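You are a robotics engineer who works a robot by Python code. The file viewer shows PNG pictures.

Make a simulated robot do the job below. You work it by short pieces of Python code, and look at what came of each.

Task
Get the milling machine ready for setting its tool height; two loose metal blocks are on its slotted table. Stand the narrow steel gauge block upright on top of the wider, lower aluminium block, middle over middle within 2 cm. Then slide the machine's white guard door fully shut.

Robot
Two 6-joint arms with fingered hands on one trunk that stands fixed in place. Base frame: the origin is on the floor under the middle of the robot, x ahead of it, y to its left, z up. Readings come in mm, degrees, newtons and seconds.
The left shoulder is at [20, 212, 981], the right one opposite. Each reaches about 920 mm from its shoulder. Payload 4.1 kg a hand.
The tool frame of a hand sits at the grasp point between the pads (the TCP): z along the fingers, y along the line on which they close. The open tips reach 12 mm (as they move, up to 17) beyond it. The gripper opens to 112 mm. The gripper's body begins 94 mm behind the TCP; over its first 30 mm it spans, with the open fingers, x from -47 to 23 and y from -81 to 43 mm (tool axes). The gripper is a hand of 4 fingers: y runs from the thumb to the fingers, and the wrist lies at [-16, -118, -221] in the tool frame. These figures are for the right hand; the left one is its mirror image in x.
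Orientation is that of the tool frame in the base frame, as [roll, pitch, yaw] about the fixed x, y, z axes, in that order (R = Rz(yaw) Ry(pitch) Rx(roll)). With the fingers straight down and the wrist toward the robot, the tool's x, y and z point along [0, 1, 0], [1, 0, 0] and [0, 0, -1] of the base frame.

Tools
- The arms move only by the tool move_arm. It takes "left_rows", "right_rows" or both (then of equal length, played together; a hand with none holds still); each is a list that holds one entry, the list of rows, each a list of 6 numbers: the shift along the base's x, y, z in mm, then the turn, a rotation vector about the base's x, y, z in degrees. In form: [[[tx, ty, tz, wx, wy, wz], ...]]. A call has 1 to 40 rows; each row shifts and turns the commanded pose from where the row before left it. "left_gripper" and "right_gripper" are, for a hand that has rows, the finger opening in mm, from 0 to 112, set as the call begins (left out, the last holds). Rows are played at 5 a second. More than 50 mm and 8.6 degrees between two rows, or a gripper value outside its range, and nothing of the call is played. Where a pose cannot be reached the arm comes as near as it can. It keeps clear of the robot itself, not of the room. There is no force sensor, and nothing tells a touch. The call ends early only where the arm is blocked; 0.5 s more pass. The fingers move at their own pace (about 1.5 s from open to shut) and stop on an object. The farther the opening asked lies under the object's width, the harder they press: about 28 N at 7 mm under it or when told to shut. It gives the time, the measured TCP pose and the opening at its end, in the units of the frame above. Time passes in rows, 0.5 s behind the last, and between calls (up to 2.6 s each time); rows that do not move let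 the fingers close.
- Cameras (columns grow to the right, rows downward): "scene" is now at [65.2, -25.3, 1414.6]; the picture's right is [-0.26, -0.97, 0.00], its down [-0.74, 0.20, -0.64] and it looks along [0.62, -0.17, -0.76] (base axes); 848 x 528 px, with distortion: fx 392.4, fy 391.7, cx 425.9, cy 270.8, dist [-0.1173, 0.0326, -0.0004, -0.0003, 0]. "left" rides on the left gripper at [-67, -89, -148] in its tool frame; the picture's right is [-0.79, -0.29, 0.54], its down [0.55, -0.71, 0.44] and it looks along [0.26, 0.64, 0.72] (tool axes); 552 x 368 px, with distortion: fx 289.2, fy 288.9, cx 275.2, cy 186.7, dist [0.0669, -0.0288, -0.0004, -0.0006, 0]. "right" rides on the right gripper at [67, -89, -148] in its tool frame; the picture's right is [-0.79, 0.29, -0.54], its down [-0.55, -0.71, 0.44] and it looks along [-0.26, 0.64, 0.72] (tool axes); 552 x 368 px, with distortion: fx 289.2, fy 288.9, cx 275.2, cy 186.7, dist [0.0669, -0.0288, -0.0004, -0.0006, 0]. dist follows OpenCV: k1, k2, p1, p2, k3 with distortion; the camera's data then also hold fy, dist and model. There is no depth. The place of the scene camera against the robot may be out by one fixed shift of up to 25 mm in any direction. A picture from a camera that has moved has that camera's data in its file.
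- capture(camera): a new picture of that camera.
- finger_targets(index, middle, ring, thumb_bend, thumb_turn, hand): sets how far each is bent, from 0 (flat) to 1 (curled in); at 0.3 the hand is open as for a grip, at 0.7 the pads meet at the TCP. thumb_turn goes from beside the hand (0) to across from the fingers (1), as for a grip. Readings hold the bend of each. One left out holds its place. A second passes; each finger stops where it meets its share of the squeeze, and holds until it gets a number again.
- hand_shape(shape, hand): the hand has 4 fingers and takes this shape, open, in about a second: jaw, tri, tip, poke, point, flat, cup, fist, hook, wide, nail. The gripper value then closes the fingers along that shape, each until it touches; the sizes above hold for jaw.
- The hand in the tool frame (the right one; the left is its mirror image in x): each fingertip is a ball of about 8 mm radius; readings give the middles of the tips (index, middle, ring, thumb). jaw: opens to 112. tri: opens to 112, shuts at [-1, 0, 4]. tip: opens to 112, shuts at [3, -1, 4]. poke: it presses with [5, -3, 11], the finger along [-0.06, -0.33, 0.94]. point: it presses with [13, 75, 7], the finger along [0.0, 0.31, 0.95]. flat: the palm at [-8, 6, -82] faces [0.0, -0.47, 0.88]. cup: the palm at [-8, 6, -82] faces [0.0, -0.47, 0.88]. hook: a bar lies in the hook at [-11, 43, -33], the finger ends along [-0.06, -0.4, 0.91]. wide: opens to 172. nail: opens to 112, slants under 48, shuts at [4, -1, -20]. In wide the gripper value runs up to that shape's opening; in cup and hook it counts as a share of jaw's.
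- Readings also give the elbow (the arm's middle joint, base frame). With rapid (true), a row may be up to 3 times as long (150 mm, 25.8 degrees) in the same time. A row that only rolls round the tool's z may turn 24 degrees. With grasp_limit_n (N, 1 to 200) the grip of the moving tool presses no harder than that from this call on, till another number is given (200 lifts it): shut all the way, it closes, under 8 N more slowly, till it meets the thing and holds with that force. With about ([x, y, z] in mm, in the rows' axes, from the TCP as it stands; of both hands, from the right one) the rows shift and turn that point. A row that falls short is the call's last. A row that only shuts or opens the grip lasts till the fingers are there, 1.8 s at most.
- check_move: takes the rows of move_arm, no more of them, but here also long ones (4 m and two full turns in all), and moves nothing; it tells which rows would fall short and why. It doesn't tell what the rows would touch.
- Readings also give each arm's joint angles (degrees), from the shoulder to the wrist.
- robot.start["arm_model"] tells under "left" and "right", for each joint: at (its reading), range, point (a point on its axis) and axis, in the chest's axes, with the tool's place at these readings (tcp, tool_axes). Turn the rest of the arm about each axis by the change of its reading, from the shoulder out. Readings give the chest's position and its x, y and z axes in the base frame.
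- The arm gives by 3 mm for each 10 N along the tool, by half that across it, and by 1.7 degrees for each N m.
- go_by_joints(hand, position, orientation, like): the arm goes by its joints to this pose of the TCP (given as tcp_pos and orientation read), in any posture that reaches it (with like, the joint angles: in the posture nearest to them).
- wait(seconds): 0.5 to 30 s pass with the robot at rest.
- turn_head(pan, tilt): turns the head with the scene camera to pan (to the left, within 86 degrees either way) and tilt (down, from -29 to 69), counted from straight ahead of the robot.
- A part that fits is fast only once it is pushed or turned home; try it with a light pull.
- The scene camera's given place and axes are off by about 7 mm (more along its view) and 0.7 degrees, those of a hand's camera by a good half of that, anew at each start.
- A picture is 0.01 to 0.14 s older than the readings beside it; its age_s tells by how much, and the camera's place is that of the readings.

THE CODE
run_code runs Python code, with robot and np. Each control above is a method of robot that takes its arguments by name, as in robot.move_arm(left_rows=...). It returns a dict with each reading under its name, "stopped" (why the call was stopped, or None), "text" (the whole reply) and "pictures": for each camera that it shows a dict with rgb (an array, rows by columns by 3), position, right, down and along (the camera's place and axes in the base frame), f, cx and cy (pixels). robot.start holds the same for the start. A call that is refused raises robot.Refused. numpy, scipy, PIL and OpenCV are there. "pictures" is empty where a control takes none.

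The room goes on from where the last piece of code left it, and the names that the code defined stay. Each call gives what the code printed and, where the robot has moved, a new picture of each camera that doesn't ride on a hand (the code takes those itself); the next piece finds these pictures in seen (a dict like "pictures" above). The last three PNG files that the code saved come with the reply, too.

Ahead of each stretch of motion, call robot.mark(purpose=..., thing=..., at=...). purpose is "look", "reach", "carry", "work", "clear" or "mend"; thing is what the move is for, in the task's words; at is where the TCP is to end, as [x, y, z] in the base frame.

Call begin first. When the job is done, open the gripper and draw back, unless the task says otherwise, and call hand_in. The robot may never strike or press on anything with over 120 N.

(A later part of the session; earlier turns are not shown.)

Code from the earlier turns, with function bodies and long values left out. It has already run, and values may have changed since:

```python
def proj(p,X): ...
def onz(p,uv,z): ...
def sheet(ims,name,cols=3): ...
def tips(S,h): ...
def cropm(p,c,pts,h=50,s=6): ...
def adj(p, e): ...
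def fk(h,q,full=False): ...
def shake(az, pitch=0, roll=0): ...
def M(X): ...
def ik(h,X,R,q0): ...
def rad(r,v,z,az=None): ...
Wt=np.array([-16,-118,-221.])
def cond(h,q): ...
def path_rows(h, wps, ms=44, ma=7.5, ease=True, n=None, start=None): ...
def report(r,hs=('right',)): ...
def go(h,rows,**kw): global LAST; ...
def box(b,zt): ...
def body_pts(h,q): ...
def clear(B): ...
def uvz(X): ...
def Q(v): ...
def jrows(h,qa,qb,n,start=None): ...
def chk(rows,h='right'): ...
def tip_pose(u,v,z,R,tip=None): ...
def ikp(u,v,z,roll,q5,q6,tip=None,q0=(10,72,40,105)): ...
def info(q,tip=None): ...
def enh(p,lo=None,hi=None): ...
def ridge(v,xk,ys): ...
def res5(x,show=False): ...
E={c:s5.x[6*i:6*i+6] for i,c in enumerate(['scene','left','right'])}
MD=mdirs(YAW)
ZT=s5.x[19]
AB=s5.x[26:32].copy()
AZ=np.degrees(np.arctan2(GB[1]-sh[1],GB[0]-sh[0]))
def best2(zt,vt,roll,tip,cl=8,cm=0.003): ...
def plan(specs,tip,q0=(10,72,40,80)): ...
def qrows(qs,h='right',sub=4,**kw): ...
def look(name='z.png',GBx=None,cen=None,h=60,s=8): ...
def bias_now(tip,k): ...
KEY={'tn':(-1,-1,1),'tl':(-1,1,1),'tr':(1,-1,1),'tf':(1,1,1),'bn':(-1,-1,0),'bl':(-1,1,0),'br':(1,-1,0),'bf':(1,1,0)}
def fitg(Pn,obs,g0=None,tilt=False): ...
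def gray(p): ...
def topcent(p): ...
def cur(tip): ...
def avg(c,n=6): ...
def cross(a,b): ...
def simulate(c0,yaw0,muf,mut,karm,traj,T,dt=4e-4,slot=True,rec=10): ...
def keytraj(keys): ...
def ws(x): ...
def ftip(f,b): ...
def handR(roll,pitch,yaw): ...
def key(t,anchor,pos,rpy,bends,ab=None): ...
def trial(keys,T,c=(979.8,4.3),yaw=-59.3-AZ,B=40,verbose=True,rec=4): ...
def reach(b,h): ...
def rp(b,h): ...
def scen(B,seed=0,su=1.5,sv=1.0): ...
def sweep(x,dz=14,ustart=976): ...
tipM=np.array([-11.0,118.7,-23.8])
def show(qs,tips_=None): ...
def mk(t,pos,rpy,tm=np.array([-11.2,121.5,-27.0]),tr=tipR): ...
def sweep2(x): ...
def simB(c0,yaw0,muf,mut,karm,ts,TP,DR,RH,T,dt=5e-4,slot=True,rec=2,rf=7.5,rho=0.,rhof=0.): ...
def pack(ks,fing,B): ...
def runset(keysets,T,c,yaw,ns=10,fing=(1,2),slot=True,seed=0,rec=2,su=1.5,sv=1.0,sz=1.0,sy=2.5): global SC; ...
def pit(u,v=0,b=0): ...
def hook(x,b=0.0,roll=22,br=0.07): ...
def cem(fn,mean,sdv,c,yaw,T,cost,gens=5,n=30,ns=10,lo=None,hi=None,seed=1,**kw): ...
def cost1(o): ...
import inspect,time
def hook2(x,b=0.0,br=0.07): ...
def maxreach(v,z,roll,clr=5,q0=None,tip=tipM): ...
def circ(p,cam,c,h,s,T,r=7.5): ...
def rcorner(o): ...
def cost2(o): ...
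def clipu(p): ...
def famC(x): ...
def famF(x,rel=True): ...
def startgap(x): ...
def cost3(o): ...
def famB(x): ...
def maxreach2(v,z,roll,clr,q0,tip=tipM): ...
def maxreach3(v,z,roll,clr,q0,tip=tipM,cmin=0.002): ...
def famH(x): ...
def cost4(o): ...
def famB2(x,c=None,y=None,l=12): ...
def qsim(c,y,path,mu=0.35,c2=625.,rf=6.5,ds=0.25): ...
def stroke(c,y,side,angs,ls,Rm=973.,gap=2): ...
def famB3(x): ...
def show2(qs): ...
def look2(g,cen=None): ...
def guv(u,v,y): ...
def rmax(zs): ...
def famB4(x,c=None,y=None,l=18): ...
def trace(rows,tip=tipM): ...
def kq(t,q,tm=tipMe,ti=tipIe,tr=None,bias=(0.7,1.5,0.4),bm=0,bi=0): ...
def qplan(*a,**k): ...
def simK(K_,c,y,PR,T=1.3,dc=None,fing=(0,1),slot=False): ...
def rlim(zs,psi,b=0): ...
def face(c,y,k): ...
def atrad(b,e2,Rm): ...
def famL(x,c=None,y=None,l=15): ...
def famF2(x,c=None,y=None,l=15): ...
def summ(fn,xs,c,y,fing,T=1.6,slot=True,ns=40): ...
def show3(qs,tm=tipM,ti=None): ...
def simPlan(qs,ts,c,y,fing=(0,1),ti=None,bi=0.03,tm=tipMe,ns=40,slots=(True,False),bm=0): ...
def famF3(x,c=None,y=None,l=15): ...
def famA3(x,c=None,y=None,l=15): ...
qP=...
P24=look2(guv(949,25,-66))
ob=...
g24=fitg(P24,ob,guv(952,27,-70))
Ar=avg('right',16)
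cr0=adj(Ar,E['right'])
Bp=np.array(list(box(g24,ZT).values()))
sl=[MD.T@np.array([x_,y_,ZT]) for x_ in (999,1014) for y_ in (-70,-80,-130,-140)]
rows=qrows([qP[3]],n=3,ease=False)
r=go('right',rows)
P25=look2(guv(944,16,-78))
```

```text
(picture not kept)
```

```python
ob={'right':{'bl':(274.3,145.5),'bn':(278.8,164.5),'br':(306.8,187.3)},'scene':{'tl':(468,110.9)},'left':{'tl':(274,62)}}
g25=fitg(P25,ob,guv(946,16,-72));_=fitg(P25,ob,g25,tilt=True)
print({k:M(box(g25,ZT)[KEY[k]]) for k in ('bn','br','bl','bf')})
Ar=avg('right',16);cr0=adj(Ar,E['right']);Bp=np.array(list(box(g25,ZT).values()))
sl=[MD.T@np.array([x_,y_,ZT]) for x_ in (999,1014) for y_ in (-80,-90,-145,-155)]
sheet([cropm(Ar,(295,163),proj(cr0,np.vstack([Bp,sl])),36,13),cropm(enh(Ar,50,130),(295,163),[],36,13)],'z.png',2)
```

```text
fit [ 951.2 -382.1  -89.5] uv [947.2  16.8] mach [1018.5 -116.5] res [ 0.9 -1.   0.3  0.9 -1.5  1.3 -1.4 -1.1 -2.1 -0.9]
    {'tn': [926.7, 30.4, 932.2], 'tl': [960.5, 37.5, 932.2], 'tr': [933.9, -3.8, 932.2], 'tf': [967.7, 3.3, 932.2]}
fit [ 950.5 -380.9  -91.3    0.4   -0.8    2.7] uv [946.3  17.8] mach [1017.5 -115.6] res [ 0.4  0.1  0.3  0.1 -0.6  1.2 -1.8 -1.  -2.3 -0.5]
    {'tn': [927.3, 32.6, 933.2], 'tl': [961.2, 38.6, 931.6], 'tr': [933.4, -1.9, 933.7], 'tf': [967.4, 4.2, 932.1], 'bn': [925.2, 31.4, 883.5], 'bl': [959.1, 37.5, 881.9], 'br': [931.3, -3.0, 884.1], 'bf': [965.2, 3.0, 882.5]}
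{'bn': array([ 997.1, -104.4,  882.5]), 'br': array([1006.7, -138.1,  882.5]), 'bl': array([1030.3,  -95. ,  882.5]), 'bf': array([1039.8, -128.6,  882.5])}
at 53 s; pictures: z.png
```

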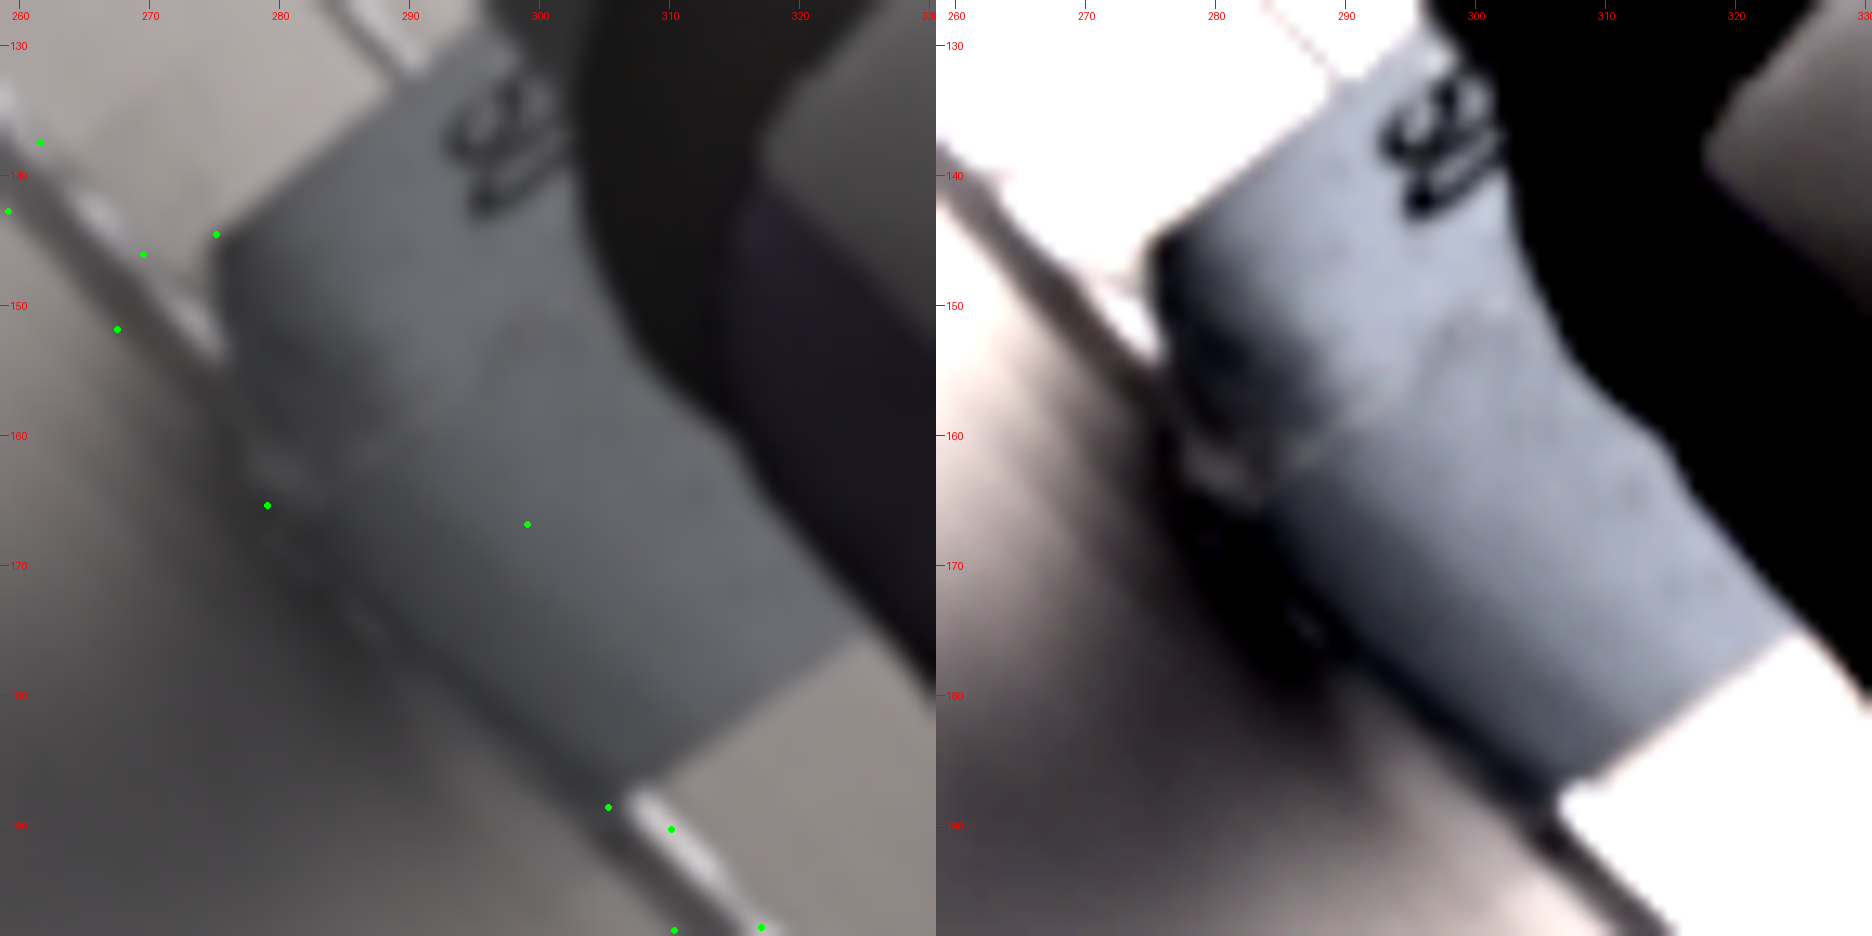

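```python
ob={'right':{'bl':(274.7,145.3),'bn':(281.3,166.3),'br':(306.8,187.6)},'scene':{'tl':(468,110.9)},'left':{'tl':(274,62)}}
g25=fitg(P25,ob,guv(946,16,-72));_=fitg(P25,ob,g25,tilt=True)
print({k:M(box(g25,ZT)[KEY[k]]) for k in ('bn','br','bl','bf')})
for P_,pts2 in ((P25,[(274.7,145.3),(281.3,166.3),(306.8,187.6),(309,188),(262,145.5),(269,153.5),(310,197),(303,190),(266,142.5),(313,193)]),(P24,[(277,145.6),(281,164.7),(307.3,189.5),(262,145.5),(270,154.5),(306,194.5),(299,186.5),(268,144.5),(312,194)])):
    cr0=adj(P_['right'],E['right']);print([M(onz(cr0,p_,ZT))[:2].tolist() for p_ in pts2])
```

```text
fit [ 952.2 -383.2  -85.6] uv [948.4  15.9] mach [1019.7 -117.4] res [ 0.5 -0.6 -0.3  0.9 -0.4  0.9 -1.3 -1.1 -2.  -0.9]
    {'tn': [927.0, 28.1, 932.2], 'tl': [960.2, 37.5, 932.2], 'tr': [936.5, -5.6, 932.2], 'tf': [969.7, 3.8, 932.2]}
fit [ 951.9 -382.8  -86.2    0.1    0.4    1.8] uv [948.   16.2] mach [1019.3 -117.1] res [ 0.1 -0.2 -0.   0.4 -0.2  1.  -1.4 -1.1 -2.1 -0.9]
    {'tn': [927.6, 28.6, 933.0], 'tl': [960.9, 37.6, 931.9], 'tr': [936.8, -5.2, 932.7], 'tf': [970.1, 3.8, 931.6], 'bn': [926.0, 28.6, 883.3], 'bl': [959.3, 37.7, 882.3], 'br': [935.1, -5.2, 883.0], 'bf': [968.4, 3.9, 881.9]}
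{'bn': array([ 997.6, -106.7,  882.5]), 'br': array([1009.4, -139.7,  882.5]), 'bl': array([1030. ,  -95.1,  882.5]), 'bf': array([1041.8, -128. ,  882.5])}
[[1027.5, -94.7], [999.8, -106.9], [1012.1, -140.2], [1016.3, -143.4], [999.7, -83.2], [998.9, -91.8], [1000.3, -144.5], [999.2, -135.0], [1013.4, -85.6], [1014.9, -149.2]]
[[1032.0, -83.3], [1001.3, -92.7], [1009.8, -125.8], [998.1, -70.7], [997.7, -80.1], [997.1, -124.2], [997.7, -115.3], [1012.6, -74.9], [1011.2, -132.1]]
at 53 s; pictures: none, as the robot has not moved
```

```python
tipMb=ftip('m',0.12)[0];print(tipMb)
qs=plan([(949,14.5,930,-10,-95,17.5),(950.5,18.5,940,-9,-94,16),(960,22,958,-3,-89,10),(971,23,966,2,-86,3)],tipM,q0=(7,68,46,70));show3(qs);show3(qs[-1:],tipMb)
qK,_,_=maxreach3(21,926,2,5,qs[-1],tipMb);info(qK,tipMb);show3([qK],tipMb)
rows=qrows(qs,ms=14,ma=4);print(len(rows),chk(rows));trace(rows)
```

```text
[-11.          98.22537364  -7.21204044]
0.0 tip [949.   14.5 930. ] [  7.8  67.2   0.   48.6 -95.   17.5  70.7] rpy [-10.   17.8  -2.2] wrist [ 656.   25. 1025.] clr [44.6 33.2] c 0.059
0.0 tip [950.5  18.5 940. ] [  7.7  66.8   0.   48.3 -94.   16.   69.8] rpy [-9.  17.1 -0.9] wrist [ 656.   22. 1031.] clr [50.6 38.6] c 0.053
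0.0 tip [960.  22. 958.] [  8.5  68.3   0.   43.7 -89.   10.   68.2] rpy [-3.  13.9  2.8] wrist [ 661.    7. 1032.] clr [52.1 43.1] c 0.027
0.0 tip [971.  23. 966.] [ 10.1  72.8   0.   35.7 -86.    3.   67.9] rpy [2.  8.9 6. ] wrist [ 668.   -9. 1014.] clr [33.7 36.2] c 0.003
   mid [949.   14.5 930. ] ring [939.  -12.9 935.4] index [934.4  41.  920. ] thumb [886.  70. 926.] cam [710.  98. 954.]
   mid [950.5  18.5 940. ] ring [941.   -9.1 944.8] index [935.6  44.9 930.3] thumb [886.  73. 936.] cam [710.  97. 962.]
   mid [960.  22. 958.] ring [951.3  -6.3 959.4] index [944.6  48.7 950.2] thumb [894.  75. 956.] cam [716.  90. 974.]
   mid [971.  23. 966.] ring [963.4  -5.6 964.2] index [955.2  49.8 959.4] thumb [903.  73. 963.] cam [723.  81. 968.]
   mid [961.9  23.  941.3] ring [963.4  -5.6 964.2] index [955.2  49.8 959.4] thumb [903.  73. 963.] cam [723.  81. 968.]
tip [969.5  21.  926. ] [  9.6  79.9   0.   25.7 -91.6   6.9  75. ] rpy [2.  6.9 1.4] wrist [672.  12. 988.] clr [ 5.  13.5] c 0.002
   mid [969.5  21.  926. ] ring [968.   -7.7 948.8] index [964.3  48.2 944. ] thumb [914.  76. 946.] cam [736.  98. 945.]
7 every row is in reach
right fingertips at the last pose, as now bent (base frame): [[966.0, -351.0, 956.0], [976.0, -380.0, 965.0], [963.0, -406.0, 964.0], [920.0, -317.0, 963.0]]
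[949.1  14.8 930.7] [936.9  42.5 927. ]
[951.6  19.  941.7] [938.9  46.5 938.5]
[956.3  20.7 949.9] [943.2  48.3 947.7]
[960.8  22.1 958.4] [947.3  49.5 957.1]
[966.4  22.8 961.5] [952.4  50.  960.9]
[969.7  23.  964.5] [955.4  50.  964.3]
[971.  23. 966.] [956.5  49.9 966. ]
at 53 s; pictures: scene
```

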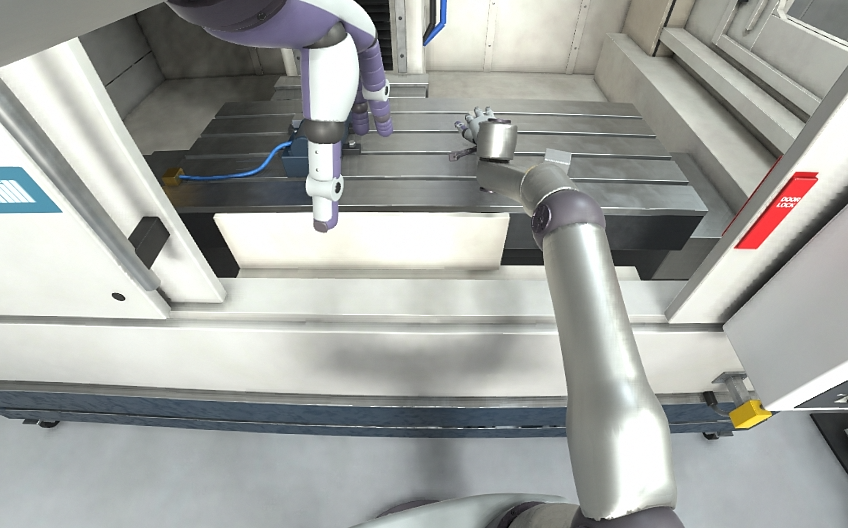

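```python
qH=plan([(969.8,21.5,943,2,-89,6)],tipMb,q0=(9,77,30,72))[0];qs=qs[:3]+[qH];show3([qH]);show3([qH],tipMb)
rows=qrows(qs,ms=14,ma=4);print(len(rows),chk(rows))
robot.mark(purpose='reach',thing='steel gauge block',at=[float(v) for v in fk('right',qs[-1])[0].round(0)])
r=go('right',rows);QC=qs[-1]
r=robot.finger_targets(middle=0.12,hand='right');LAST=r;report(r)
print(uvz(tips(r,'right')).round(1))
P26=look2(g25)
```

```text
0.0 tip [969.8  21.5 943. ] [  9.4  78.3   0.   26.7 -89.    6.   72.1] rpy [2.  6.2 2.4] wrist [ 671.    8. 1002.] clr [19.1 26.6] c 0.001
   mid [977.7  20.8 968.1] ring [968.4  -7.2 965.8] index [963.9  48.6 960.9] thumb [914.  75. 963.] cam [734.  94. 959.]
   mid [969.8  21.5 943. ] ring [968.4  -7.2 965.8] index [963.9  48.6 960.9] thumb [914.  75. 963.] cam [734.  94. 959.]
7 every row is in reach
right fingertips at the last pose, as now bent (base frame): [[974.0, -354.0, 957.0], [982.0, -383.0, 967.0], [967.0, -409.0, 966.0], [930.0, -317.0, 962.0]]
t 54.5 stopped None
right [899.7, -355.3, 882.2] [146.6, -1.6, 80.1] err [-0.2  0.2 -0.9] [-0.3  0.2  0.2] gap 42.2 bend [0.03, 0.0, 0.0, 0.71, 0.0] q [10.5, 77.1, 0.0, 29.2, -101.6, 5.1, 84.1]
  tips tool [[17.5, 103.0, -24.4], [-10.9, 118.2, -22.5], [-38.9, 109.7, -28.1], [44.6, 62.2, -52.6]] 
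  tips base [[973.8, -352.7, 959.7], [982.4, -383.2, 965.7], [967.6, -409.0, 964.9], [929.6, -317.5, 961.6]]
t 55.4 stopped None
right [899.8, -355.4, 882.3] [146.6, -1.6, 80.1] err [-0.1  0.1 -0.8] [-0.3  0.2  0.2] gap 42.2 bend [0.03, 0.11, 0.0, 0.72, 0.02] q [10.5, 77.1, 0.0, 29.2, -101.6, 5.1, 84.0]
  tips tool [[17.5, 103.0, -24.4], [-11.0, 100.1, -7.1], [-38.9, 109.7, -28.1], [44.6, 62.2, -52.6]] 
  tips base [[973.9, -352.8, 959.8], [976.1, -381.6, 943.0], [967.7, -409.1, 965.0], [929.7, -317.6, 961.7]]
[[963.7  50.  959.8]
 [971.5  22.2 943. ]
 [968.7  -6.4 965. ]
 [913.4  75.8 961.7]]
at 55 s; pictures: scene, z.png
```

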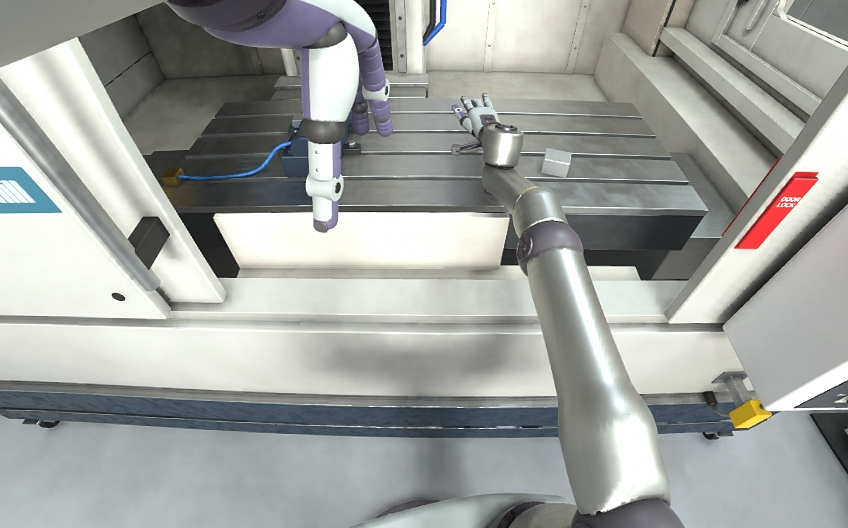

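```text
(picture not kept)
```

```python
Ar=avg('right',12);cr0=adj(Ar,E['right'])
sheet([cropm(enh(Ar,45,150),(285,222),[],36,13),cropm(Ar,(310,185),[],36,13)],'z.png',2)
ob={'right':{'bl':(266,204.5),'bn':(275.2,229),'br':(310.7,242.3),'tl':(302,158),'tn':(317.5,177)}}
g26=fitg(P26,ob,g25);_=fitg(P26,ob,g26,tilt=True)
print([M(onz(cr0,p_,ZT))[:2].tolist() for p_ in [(266,204.5),(275.2,229),(310.7,242.3),(250,209.5),(325,255.5),(250,198.5),(325,248.5)]])
```

```text
fit [ 947.1 -381.1  -85.9] uv [942.9  17. ] mach [1014.2 -116.7] res [-0.5 -0.6  1.1 -0.6 -0.3  2.3 -0.  -1.7  1.2 -1.6]
    {'tn': [921.6, 29.3, 932.2], 'tl': [954.9, 38.5, 932.2], 'tr': [930.9, -4.5, 932.2], 'tf': [964.2, 4.7, 932.2]}
fit [ 951.5 -383.6  -85.7   -1.5   -1.1   -1.4] uv [947.8  15.3] mach [1019.1 -118. ] res [ 0.3 -0.6  1.2 -0.4 -0.6  1.3 -0.6 -0.5 -0.4  0.2]
    {'tn': [925.8, 27.9, 929.9], 'tl': [959.0, 37.2, 930.7], 'tr': [935.2, -5.8, 930.7], 'tf': [968.4, 3.5, 931.5], 'bn': [927.1, 27.2, 880.3], 'bl': [960.3, 36.5, 881.0], 'br': [936.6, -6.5, 881.0], 'bf': [969.8, 2.8, 881.8]}
[[1023.9, -94.9], [989.8, -104.9], [1008.5, -139.8], [994.3, -82.3], [1001.8, -153.2], [1014.1, -80.0], [1015.5, -155.8]]
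at 55 s; pictures: z.png
```

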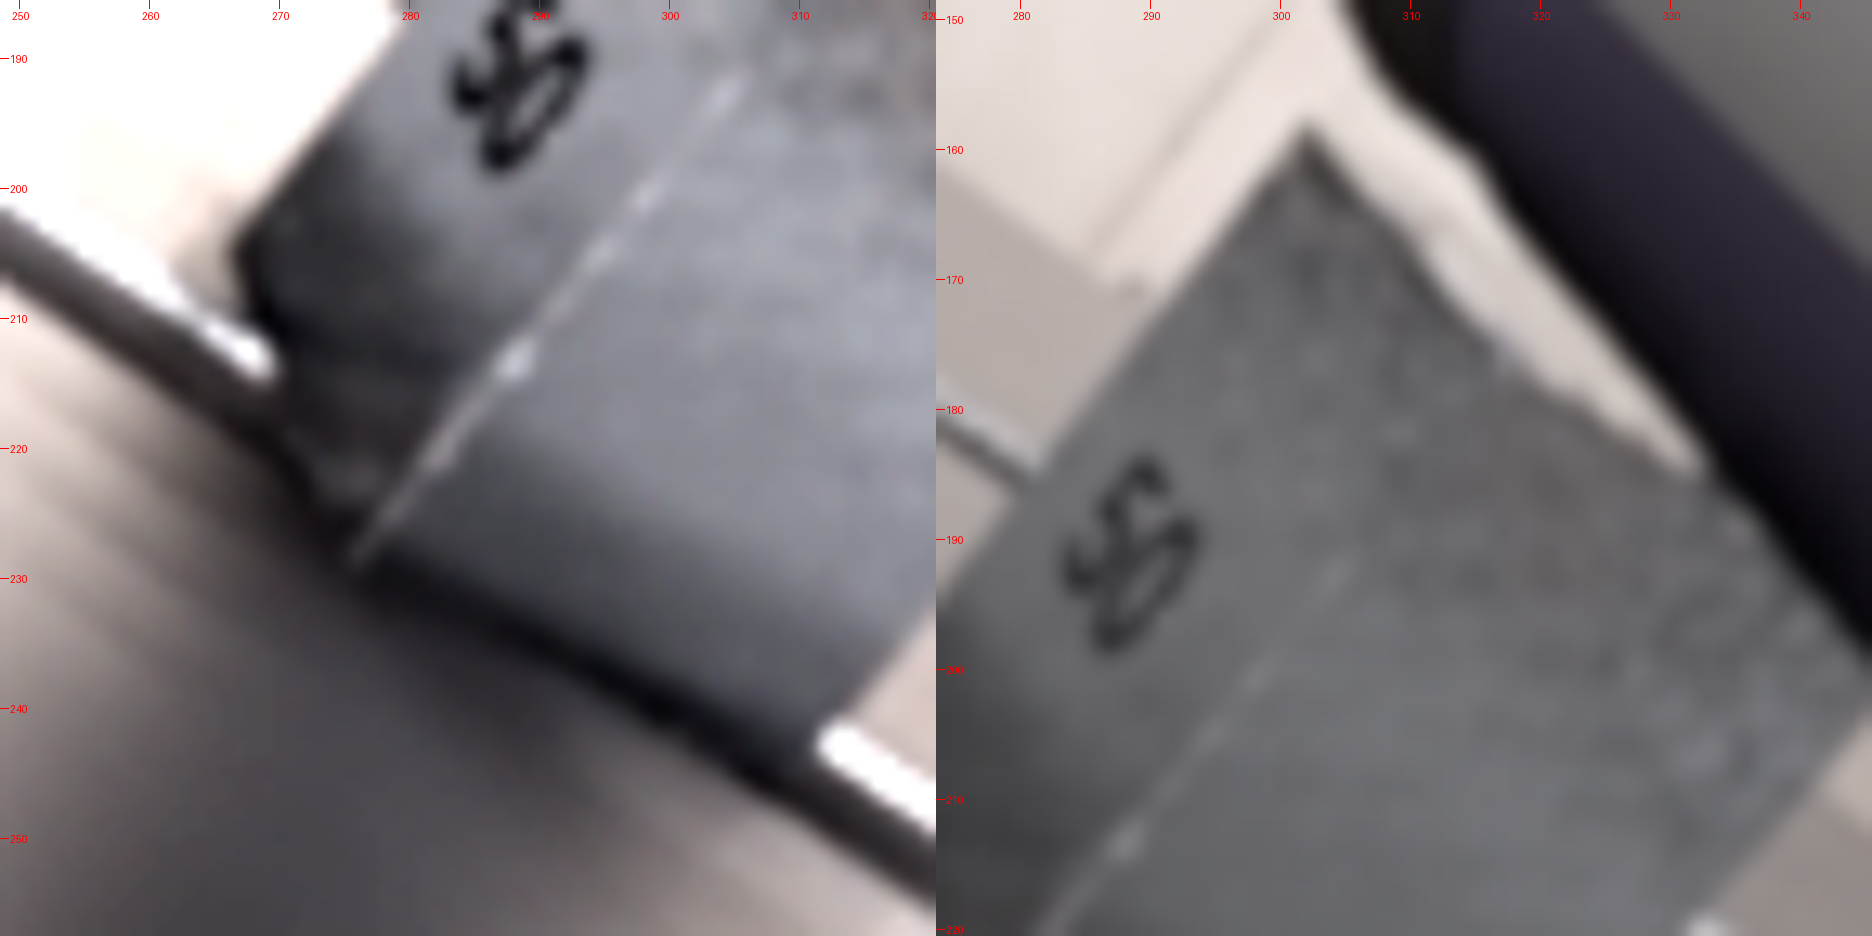

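```python
tipMb=np.array(LAST['right_fingertips'][1])
qK,_,_=maxreach3(21,922,2,5,QC,tipMb,cmin=0.004);info(qK,tipMb)
uK=uvz(fk('right',qK)[0]+fk('right',qK)[1]@tipMb)[0];dd_=np.array([-np.cos(np.radians(16)),-np.sin(np.radians(16))])
qR=[qK]+plan([(*(np.array([uK,21])+dd_*l),922,2,q5_,q6_) for l,q5_,q6_ in ((13,-94,8),(27,-96,9),(55,-99,11),(82,-100,13))],tipMb,q0=(9,70,42,80));show3(qR,tipMb)
rows=path_rows('right',jrows('right',QC,qK,3),n=3,ease=False)+path_rows('right',jrows('right',qK,qR[1],4)+jrows('right',qR[1],qR[2],4),n=6,ease=False,start=fk('right',qK))
print(chk(rows));trace(rows,tipMb)
robot.mark(purpose='work',thing='steel gauge block: draw it within reach',at=[float(v) for v in fk('right',qR[2])[0].round(0)])
r=go('right',rows);QC=qR[2]
print(uvz(tips(r,'right')).round(1))
P27=look2(guv(923,10,-74))
```

```text
tip [970.1  21.  922. ] [  9.5  79.4   0.   27.1 -91.6   7.6  75.3] rpy [2.  7.8 1.1] wrist [671.  14. 988.] clr [ 5.  14.4] c 0.004
0.0 tip [957.6  17.4 922. ] [  9.7  71.6   0.   39.9 -94.    8.   77.8] rpy [ 2.  12.4  2. ] wrist [ 665.    6. 1012.] clr [29.8 29.5] c 0.022
0.0 tip [944.1  13.6 922. ] [  9.7  66.7   0.   47.9 -96.    9.   80.3] rpy [ 2.  15.3  1.9] wrist [ 657.    2. 1026.] clr [45.3 35.9] c 0.033
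0.0 tip [917.2   5.8 922. ] [  9.7  59.6   0.   59.6 -99.   11.   84.4] rpy [ 2.  19.4  1.2] wrist [ 638.   -1. 1047.] clr [71.2 45.5] c 0.052
0.0 tip [891.3  -1.6 922. ] [   9.5   54.3    0.    68.3 -100.    13.    86.8] rpy [ 2.  22.5  0.1] wrist [ 619.   -3. 1062.] clr [93.3 58.9] c 0.067
   mid [970.1  21.  922. ] ring [967.1  -7.6 944. ] index [963.7  48.3 939.1] thumb [914.  76. 942.] cam [735.  99. 944.]
   mid [957.6  17.4 922. ] ring [956.8 -11.2 944.2] index [952.1  44.6 939.5] thumb [902.  72. 947.] cam [724.  91. 963.]
   mid [944.1  13.6 922. ] ring [944.4 -15.  944.3] index [939.6  40.8 939.7] thumb [890.  68. 949.] cam [713.  88. 974.]
   mid [917.2   5.8 922. ] ring [918.7 -22.7 944.3] index [914.3  33.2 940. ] thumb [866.  61. 953.] cam [691.  83. 990.]
   mid [891.3  -1.6 922. ] ring [893.4 -30.2 944.2] index [889.9  25.8 940.1] thumb [843.  54. 956.] cam [ 671.   80. 1002.]
every row is in reach
right fingertips at the last pose, as now bent (base frame): [[949.0, -356.0, 939.0], [948.0, -384.0, 922.0], [942.0, -412.0, 944.0], [906.0, -319.0, 949.0]]
[971.   21.4 936.6] [965.   48.5 960.3]
[970.6  21.2 929.3] [965.   48.4 953.1]
[970.1  21.  922. ] [964.9  48.3 945.8]
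[967.8  20.  922. ] [963.   47.3 945.9]
[964.6  19.1 922. ] [960.2  46.3 946. ]
[960.6  18.1 922. ] [956.6  45.3 946.1]
[955.8  16.8 922. ] [952.3  44.1 946.1]
[950.2  15.2 922. ] [947.2  42.4 946.2]
[944.1  13.6 922. ] [941.7  40.8 946.2]
t 57.7 stopped None
right [865.7, -356.4, 877.8] [154.9, -1.3, 79.3] err [ 2.4 -0.5  3.4] [-0.5 -0.5  0.1] gap 42.6 bend [0.03, 0.12, 0.0, 0.74, 0.06] q [9.8, 66.7, 0.0, 47.6, -98.5, 8.8, 82.3]
  tips tool [[17.5, 103.0, -24.4], [-11.3, 100.7, -5.7], [-38.9, 109.7, -28.1], [44.6, 62.2, -52.6]] 
  tips base [[950.2, -356.1, 944.0], [950.6, -385.1, 925.4], [944.1, -412.4, 948.9], [907.1, -320.6, 952.8]]
[[941.   42.1 944. ]
 [947.2  13.8 925.4]
 [946.2 -14.4 948.9]
 [891.8  68.4 952.8]]
at 58 s; pictures: scene, z.png
```

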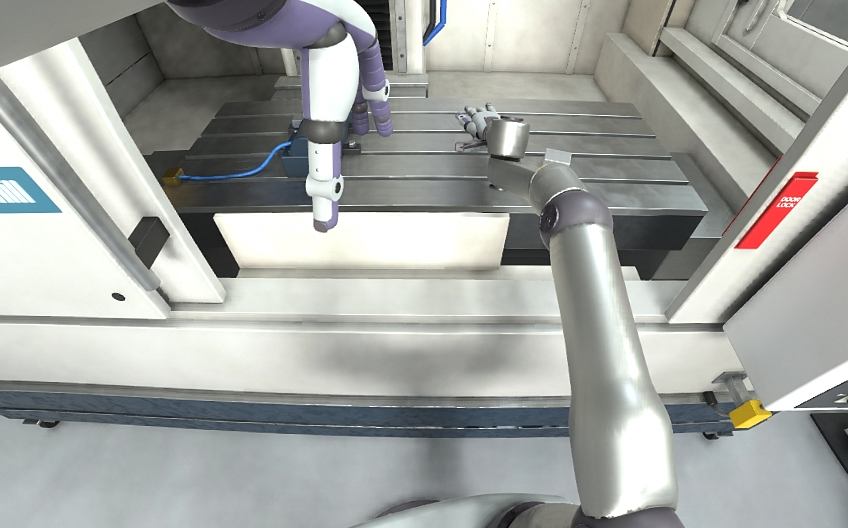

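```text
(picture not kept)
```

```python
ob={'right':{'bl':(276.5,188),'bn':(281.7,214.5),'br':(316,233.3)}}
g27=fitg(P27,ob,guv(916,10,-74));cr0=adj(P27['right'],E['right'])
print([M(onz(cr0,p_,ZT))[:2].tolist() for p_ in [(276.5,188),(281.7,214.5),(316,233.3),(258,174.5),(345,237),(258,167),(345,228)]])
ABuv=uvz([AB[0],AB[1],0]);print(AB,ABuv)
def gpose(u,v,z,az,pitch): return rad(u,v,z),shake(AZ+az,pitch)
print(shake(0,30).round(2))
for u_ in (890,875,860,845):
  for pitch in (25,32,40):
    X_,R_=gpose(u_,-3,917,17,pitch);q,e1_,e2_=ik('right',X_,R_,[10,55,0,65,-95,10,160])
    print(u_,pitch,round(e1_,1),round(e2_,1),q.round(0),np.round(clear(body_pts('right',q))),round(cond('right',q),3),uvz(X_+R_@Wt).round(0))
```

```text
fit [ 916.4 -381.   -91.1] uv [912.9  11.1] mach [ 984.6 -124.7] res [-0.4  0.5 -0.5 -0.3  0.9 -0.3]
    {'tn': [892.8, 25.2, 932.2], 'tl': [926.7, 31.3, 932.2], 'tr': [899.0, -9.2, 932.2], 'tf': [932.9, -3.1, 932.2]}
[[998.5, -103.7], [963.7, -112.4], [970.9, -145.0], [999.0, -84.6], [998.4, -178.8], [1012.6, -82.1], [1016.0, -181.6]]
[ 727.80135427 -508.00283377  -32.71572733   48.86717661   58.44110659   38.03031077] [ 752.96254745 -150.66007865    0.        ]
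[[ 0.5   0.    0.87]
 [ 0.   -1.    0.  ]
 [ 0.87  0.   -0.5 ]]
890 25 0.0 0.0 [   9.   71.    0.   45. -118.   33.  185.] [13. 12.] 0.121 [657.  49. 996.]
890 32 0.0 0.0 [  6.  76.   0.  31. -93.  35. 155.] [37. 37.] 0.032 [ 668.   53. 1021.]
890 40 10.4 2.4 [  4.  77.   0.  25. -80.  39. 138.] [58. 54.] 0.0 [ 684.   57. 1047.]
875 25 0.0 0.0 [   9.   67.    0.   55. -125.   36.  193.] [20.  2.] 0.176 [642.  49. 996.]
875 32 0.0 0.0 [   7.   68.    0.   49. -107.   35.  172.] [38. 28.] 0.125 [ 653.   53. 1021.]
875 40 1.4 0.3 [  3.  77.   0.  25. -78.  41. 136.] [67. 60.] 0.0 [ 669.   57. 1047.]
860 25 0.0 0.0 [  10.   63.    0.   62. -130.   38.  199.] [30. -2.] 0.214 [627.  49. 996.]
860 32 0.0 0.0 [   7.   64.    0.   58. -114.   37.  181.] [45. 20.] 0.168 [ 638.   53. 1021.]
860 40 0.0 0.0 [  4.  67.   0.  47. -92.  39. 155.] [66. 50.] 0.108 [ 654.   57. 1047.]
845 25 0.0 0.0 [  10.   60.    0.   69. -133.   40.  203.] [43. -2.] 0.244 [612.  49. 996.]
845 32 0.0 0.0 [   8.   60.    0.   66. -119.   38.  186.] [54. 18.] 0.199 [ 623.   53. 1021.]
845 40 0.0 0.0 [  5.  62.   0.  58. -99.  39. 164.] [71. 44.] 0.15 [ 639.   57. 1047.]
at 58 s; pictures: none, as the robot has not moved
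```

```python
def tryp(u,v,z,az,pitch,q0=(5,62,0,58,-99,39,160)):
    X_,R_=gpose(u,v,z,az,pitch);q,e1_,e2_=ik('right',X_,R_,q0);return q,e1_,e2_
for u_,v_,z_ in ((862,0,915),(862,0,970),(850,0,915),(850,0,970),(753,-150,955),(753,-150,975)):
  print('--',u_,v_,z_)
  for az in ((0,10,20,28) if u_>800 else (-10,0,10,20,30)):
    s_=''
    for pitch in (36,40,44):
        q,e1_,e2_=tryp(u_,v_,z_,az,pitch);s_+=f' | {pitch}: e{e1_:.0f} q4 {q[3]:.0f} q5 {q[4]:.0f} q6 {q[5]:.0f} q7 {q[6]:.0f} clr {min(clear(body_pts("right",q))):.0f}'
    print(az,s_)
```

```text
-- 862 0 915
0  | 36: e7 q4 25 q5 -87 q6 55 q7 156 clr 36 | 40: e12 q4 25 q5 -84 q6 56 q7 151 clr 44 | 44: e17 q4 25 q5 -81 q6 56 q7 147 clr 52
10  | 36: e0 q4 44 q5 -95 q6 45 q7 163 clr 37 | 40: e1 q4 25 q5 -80 q6 49 q7 143 clr 55 | 44: e6 q4 25 q5 -78 q6 50 q7 138 clr 62
20  | 36: e0 q4 55 q5 -106 q6 34 q7 169 clr 34 | 40: e0 q4 49 q5 -94 q6 36 q7 154 clr 48 | 44: e0 q4 37 q5 -79 q6 40 q7 136 clr 66
28  | 36: e0 q4 58 q5 -113 q6 25 q7 171 clr 32 | 40: e0 q4 54 q5 -98 q6 27 q7 154 clr 47 | 44: e0 q4 46 q5 -82 q6 31 q7 136 clr 63
-- 862 0 970
0  | 36: e10 q4 25 q5 -85 q6 56 q7 152 clr 80 | 40: e15 q4 25 q5 -82 q6 57 q7 147 clr 88 | 44: e20 q4 25 q5 -79 q6 58 q7 143 clr 96
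10  | 36: e0 q4 35 q5 -85 q6 48 q7 150 clr 88 | 40: e4 q4 25 q5 -78 q6 50 q7 138 clr 100 | 44: e10 q4 25 q5 -75 q6 52 q7 134 clr 107
20  | 36: e0 q4 51 q5 -95 q6 35 q7 157 clr 84 | 40: e0 q4 41 q5 -81 q6 39 q7 140 clr 101 | 44: e3 q4 25 q5 -68 q6 45 q7 122 clr 120
28  | 36: e0 q4 55 q5 -98 q6 26 q7 156 clr 84 | 40: e0 q4 48 q5 -82 q6 30 q7 137 clr 100 | 44: e0 q4 30 q5 -63 q6 38 q7 114 clr 127
-- 850 0 915
0  | 36: e1 q4 25 q5 -86 q6 57 q7 155 clr 38 | 40: e6 q4 25 q5 -83 q6 58 q7 151 clr 47 | 44: e11 q4 25 q5 -80 q6 58 q7 146 clr 56
10  | 36: e0 q4 53 q5 -101 q6 46 q7 170 clr 33 | 40: e0 q4 46 q5 -91 q6 47 q7 158 clr 47 | 44: e0 q4 25 q5 -76 q6 52 q7 137 clr 67
20  | 36: e0 q4 62 q5 -111 q6 35 q7 175 clr 29 | 40: e0 q4 57 q5 -100 q6 36 q7 162 clr 43 | 44: e0 q4 50 q5 -88 q6 39 q7 148 clr 58
28  | 36: e0 q4 63 q5 -120 q6 26 q7 177 clr 29 | 40: e0 q4 60 q5 -106 q6 27 q7 162 clr 42 | 44: e0 q4 55 q5 -92 q6 29 q7 146 clr 57
-- 850 0 970
0  | 36: e4 q4 25 q5 -84 q6 58 q7 151 clr 84 | 40: e9 q4 25 q5 -81 q6 59 q7 147 clr 93 | 44: e14 q4 25 q5 -78 q6 60 q7 143 clr 101
10  | 36: e0 q4 49 q5 -93 q6 47 q7 160 clr 83 | 40: e0 q4 36 q5 -82 q6 50 q7 145 clr 100 | 44: e4 q4 25 q5 -74 q6 54 q7 133 clr 112
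20  | 36: e0 q4 59 q5 -101 q6 35 q7 164 clr 81 | 40: e0 q4 52 q5 -89 q6 38 q7 150 clr 96 | 44: e0 q4 41 q5 -77 q6 42 q7 134 clr 114
28  | 36: e0 q4 62 q5 -106 q6 26 q7 164 clr 81 | 40: e0 q4 56 q5 -91 q6 29 q7 147 clr 96 | 44: e0 q4 48 q5 -77 q6 33 q7 130 clr 114
-- 753 -150 955
-10  | 36: e0 q4 80 q5 -103 q6 59 q7 187 clr 74 | 40: e0 q4 77 q5 -97 q6 59 q7 179 clr 85 | 44: e0 q4 72 q5 -90 q6 60 q7 170 clr 96
0  | 36: e0 q4 87 q5 -113 q6 49 q7 189 clr 90 | 40: e0 q4 84 q5 -106 q6 49 q7 181 clr 94 | 44: e0 q4 81 q5 -98 q6 50 q7 171 clr 101
10  | 36: e0 q4 90 q5 -126 q6 39 q7 192 clr 120 | 40: e0 q4 88 q5 -117 q6 38 q7 182 clr 118 | 44: e0 q4 85 q5 -107 q6 39 q7 172 clr 117
20  | 36: e0 q4 90 q5 -140 q6 27 q7 198 clr 152 | 40: e0 q4 89 q5 -129 q6 27 q7 185 clr 150 | 44: e0 q4 87 q5 -117 q6 28 q7 172 clr 143
30  | 36: e0 q4 83 q5 -165 q6 13 q7 214 clr 156 | 40: e0 q4 84 q5 -147 q6 14 q7 194 clr 158 | 44: e0 q4 85 q5 -128 q6 15 q7 174 clr 160
-- 753 -150 975
-10  | 36: e0 q4 79 q5 -101 q6 59 q7 184 clr 93 | 40: e0 q4 75 q5 -95 q6 60 q7 176 clr 104 | 44: e0 q4 70 q5 -88 q6 61 q7 167 clr 115
0  | 36: e0 q4 86 q5 -111 q6 49 q7 186 clr 104 | 40: e0 q4 83 q5 -103 q6 49 q7 177 clr 110 | 44: e0 q4 79 q5 -96 q6 50 q7 168 clr 119
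10  | 36: e0 q4 90 q5 -122 q6 38 q7 189 clr 131 | 40: e0 q4 87 q5 -113 q6 38 q7 178 clr 130 | 44: e0 q4 84 q5 -103 q6 39 q7 168 clr 131
20  | 36: e0 q4 89 q5 -136 q6 26 q7 194 clr 165 | 40: e0 q4 88 q5 -124 q6 26 q7 181 clr 159 | 44: e0 q4 86 q5 -111 q6 28 q7 167 clr 153
30  | 36: e0 q4 83 q5 -159 q6 12 q7 208 clr 170 | 40: e0 q4 85 q5 -139 q6 13 q7 187 clr 171 | 44: e0 q4 85 q5 -119 q6 15 q7 167 clr 173
at 58 s; pictures: none, as the robot has not moved
```

```python
p0_=cur(tipMb)[:2];dd_=np.array([-np.cos(np.radians(-2)),-np.sin(np.radians(-2))])
qR=plan([(*(p0_+dd_*l),z_,2,q5_,q6_) for l,z_,q5_,q6_ in ((17,921.3,-105,9.5),(35,920.5,-114,11))],tipMb,q0=(9,62,55,90));show3(qR,tipMb)
rows=qrows(qR,n=6,ease=True);print(chk(rows));trace(rows,tipMb)
robot.mark(purpose='work',thing='steel gauge block: draw it within reach',at=[float(v) for v in fk('right',qR[-1])[0].round(0)])
r=go('right',rows);QC=qR[-1]
print(uvz(tips(r,'right')).round(1))
P28=look2(guv(878,11,-76))
```

```text
0.0 tip [927.1  14.2 921.3] [  10.2   62.     0.    56.1 -105.     9.5   89.5] rpy [ 2.  17.4  1.9] wrist [ 644.    3. 1036.] clr [57.6 39.9] c 0.049
0.0 tip [909.2  14.8 920.5] [  10.4   58.2    0.    63.3 -114.    11.    99.2] rpy [ 2.  18.9  1.2] wrist [ 629.    8. 1043.] clr [69.  39.2] c 0.068
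   mid [927.1  14.2 921.3] ring [928.3 -14.4 943.6] index [923.3  41.4 939.2] thumb [874.  69. 951.] cam [698.  89. 982.]
   mid [909.2  14.8 920.5] ring [910.5 -13.8 942.8] index [906.1  42.1 938.4] thumb [858.  70. 951.] cam [683.  92. 987.]
every row is in reach
right fingertips at the last pose, as now bent (base frame): [[917.0, -348.0, 938.0], [914.0, -376.0, 919.0], [909.0, -404.0, 943.0], [875.0, -311.0, 950.0]]
[940.2  13.6 921.9] [938.   40.9 946.1]
[932.8  13.8 921.6] [931.   41.1 945.8]
[925.3  14.2 921.2] [923.9  41.5 945.4]
[917.7  14.3 920.7] [916.7  41.6 945. ]
[911.9  14.6 920.6] [911.2  41.9 944.8]
[909.2  14.8 920.5] [908.6  42.1 944.8]
t 59.4 stopped None
right [827.9, -346.1, 879.0] [159.2, -1.5, 78.5] err [1.  0.1 0.4] [-0.1  0.   0.2] gap 42.1 bend [0.03, 0.11, 0.0, 0.74, 0.06] q [10.4, 58.1, 0.0, 63.2, -114.0, 10.9, 99.0]
  tips tool [[17.5, 103.0, -24.4], [-10.8, 101.1, -8.9], [-38.9, 109.7, -28.1], [44.6, 62.2, -52.6]] 
  tips base [[916.9, -347.9, 938.8], [915.0, -376.0, 922.9], [910.5, -404.3, 943.2], [875.1, -312.1, 951.4]]
[[906.8  43.5 938.8]
 [910.5  15.6 922.9]
 [911.7 -13.  943.2]
 [858.8  70.4 951.4]]
at 60 s; pictures: scene, z.png
```

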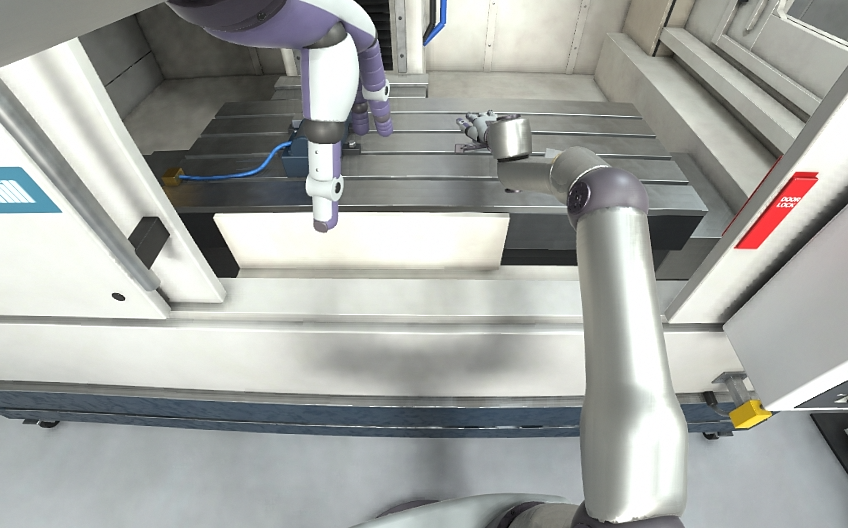

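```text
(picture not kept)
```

```python
ob={'right':{'bl':(277.8,188.6),'bn':(284.5,216.3),'br':(318.3,231.8)}}
g28=fitg(P28,ob,guv(878,10,-74));cr0=adj(P28['right'],E['right'])
print(g28[2]-AZ,[M(onz(cr0,p_,ZT))[:2].tolist() for p_ in [(277.8,188.6),(284.5,216.3),(318.3,231.8),(258,152),(360,225.5),(258,143.5),(360,216.5),(260,215.5),(295,239),(260,230)]])
```

```text
fit [ 881.9 -375.9  -87.3] uv [878.    9.2] mach [ 950.  -128.9] res [ 0.1 -0.7 -0.2  0.3  0.3  0.1]
    {'tn': [857.1, 22.0, 932.2], 'tl': [890.5, 30.4, 932.2], 'tr': [865.6, -11.9, 932.2], 'tf': [899.0, -3.6, 932.2]}
-75.94450082706997 [[959.9, -107.0], [928.9, -117.8], [938.9, -150.6], [997.9, -78.4], [999.1, -205.8], [1014.9, -74.7], [1019.0, -209.3], [911.1, -98.9], [911.3, -129.2], [897.2, -101.8]]
at 60 s; pictures: none, as the robot has not moved
```

```python
p0_=cur(tipMb)[:2];dd_=np.array([-np.cos(np.radians(-7)),-np.sin(np.radians(-7))])
qR=plan([(*(p0_+dd_*26),919,2,-122,13)],tipMb,q0=(10,55,70,105));show3(qR,tipMb)
rows=qrows(qR,n=5,ease=True);print(chk(rows));trace(rows,tipMb)
robot.mark(purpose='work',thing='steel gauge block: draw it within reach',at=[float(v) for v in fk('right',qR[-1])[0].round(0)])
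r=go('right',rows);QC=qR[-1]
print(uvz(tips(r,'right')).round(1))
P29=look2(guv(852,10,-68))
```

```text
0.0 tip [883.3  17.9 919. ] [  10.4   53.5    0.    71.9 -122.    13.   108.1] rpy [ 2.  20.7  0.6] wrist [ 607.   13. 1050.] clr [86.7 48.4] c 0.09
   mid [883.3  17.9 919. ] ring [885.1 -10.6 941.2] index [881.1  45.3 937. ] thumb [834.  74. 951.] cam [660.  98. 992.]
every row is in reach
right fingertips at the last pose, as now bent (base frame): [[893.0, -340.0, 937.0], [889.0, -367.0, 919.0], [885.0, -396.0, 941.0], [852.0, -303.0, 950.0]]
[905.3  15.2 920.2] [904.9  42.5 944.4]
[898.2  16.  919.7] [898.2  43.3 943.9]
[891.2  16.9 919.3] [891.4  44.2 943.5]
[885.8  17.6 919.1] [886.2  45.  943.3]
[883.3  17.9 919. ] [883.8  45.3 943.2]
t 61.1 stopped None
right [802.7, -335.8, 883.7] [160.1, -1.3, 77.9] err [1.4 1.1 3.8] [-0.4 -0.7  0.2] gap 42.1 bend [0.03, 0.11, 0.0, 0.74, 0.06] q [10.6, 53.5, 0.0, 71.7, -124.6, 13.0, 110.1]
  tips tool [[17.5, 103.0, -24.4], [-11.0, 99.6, -6.8], [-38.9, 109.7, -28.1], [44.6, 62.2, -52.6]] 
  tips base [[892.7, -338.5, 942.1], [889.5, -366.6, 923.7], [885.8, -394.9, 946.6], [851.4, -302.3, 955.3]]
[[881.2  48.  942.1]
 [883.6  19.8 923.7]
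 [885.5  -8.6 946.6]
 [833.6  75.4 955.3]]
at 61 s; pictures: scene, z.png
```

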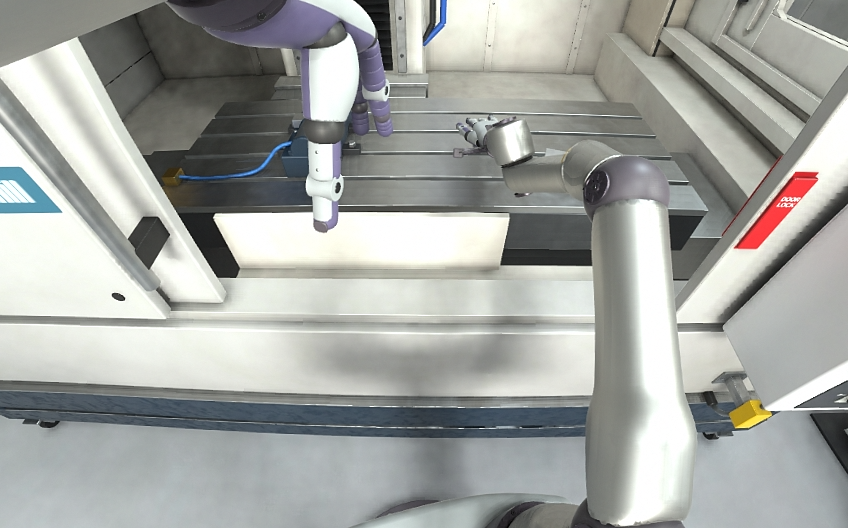

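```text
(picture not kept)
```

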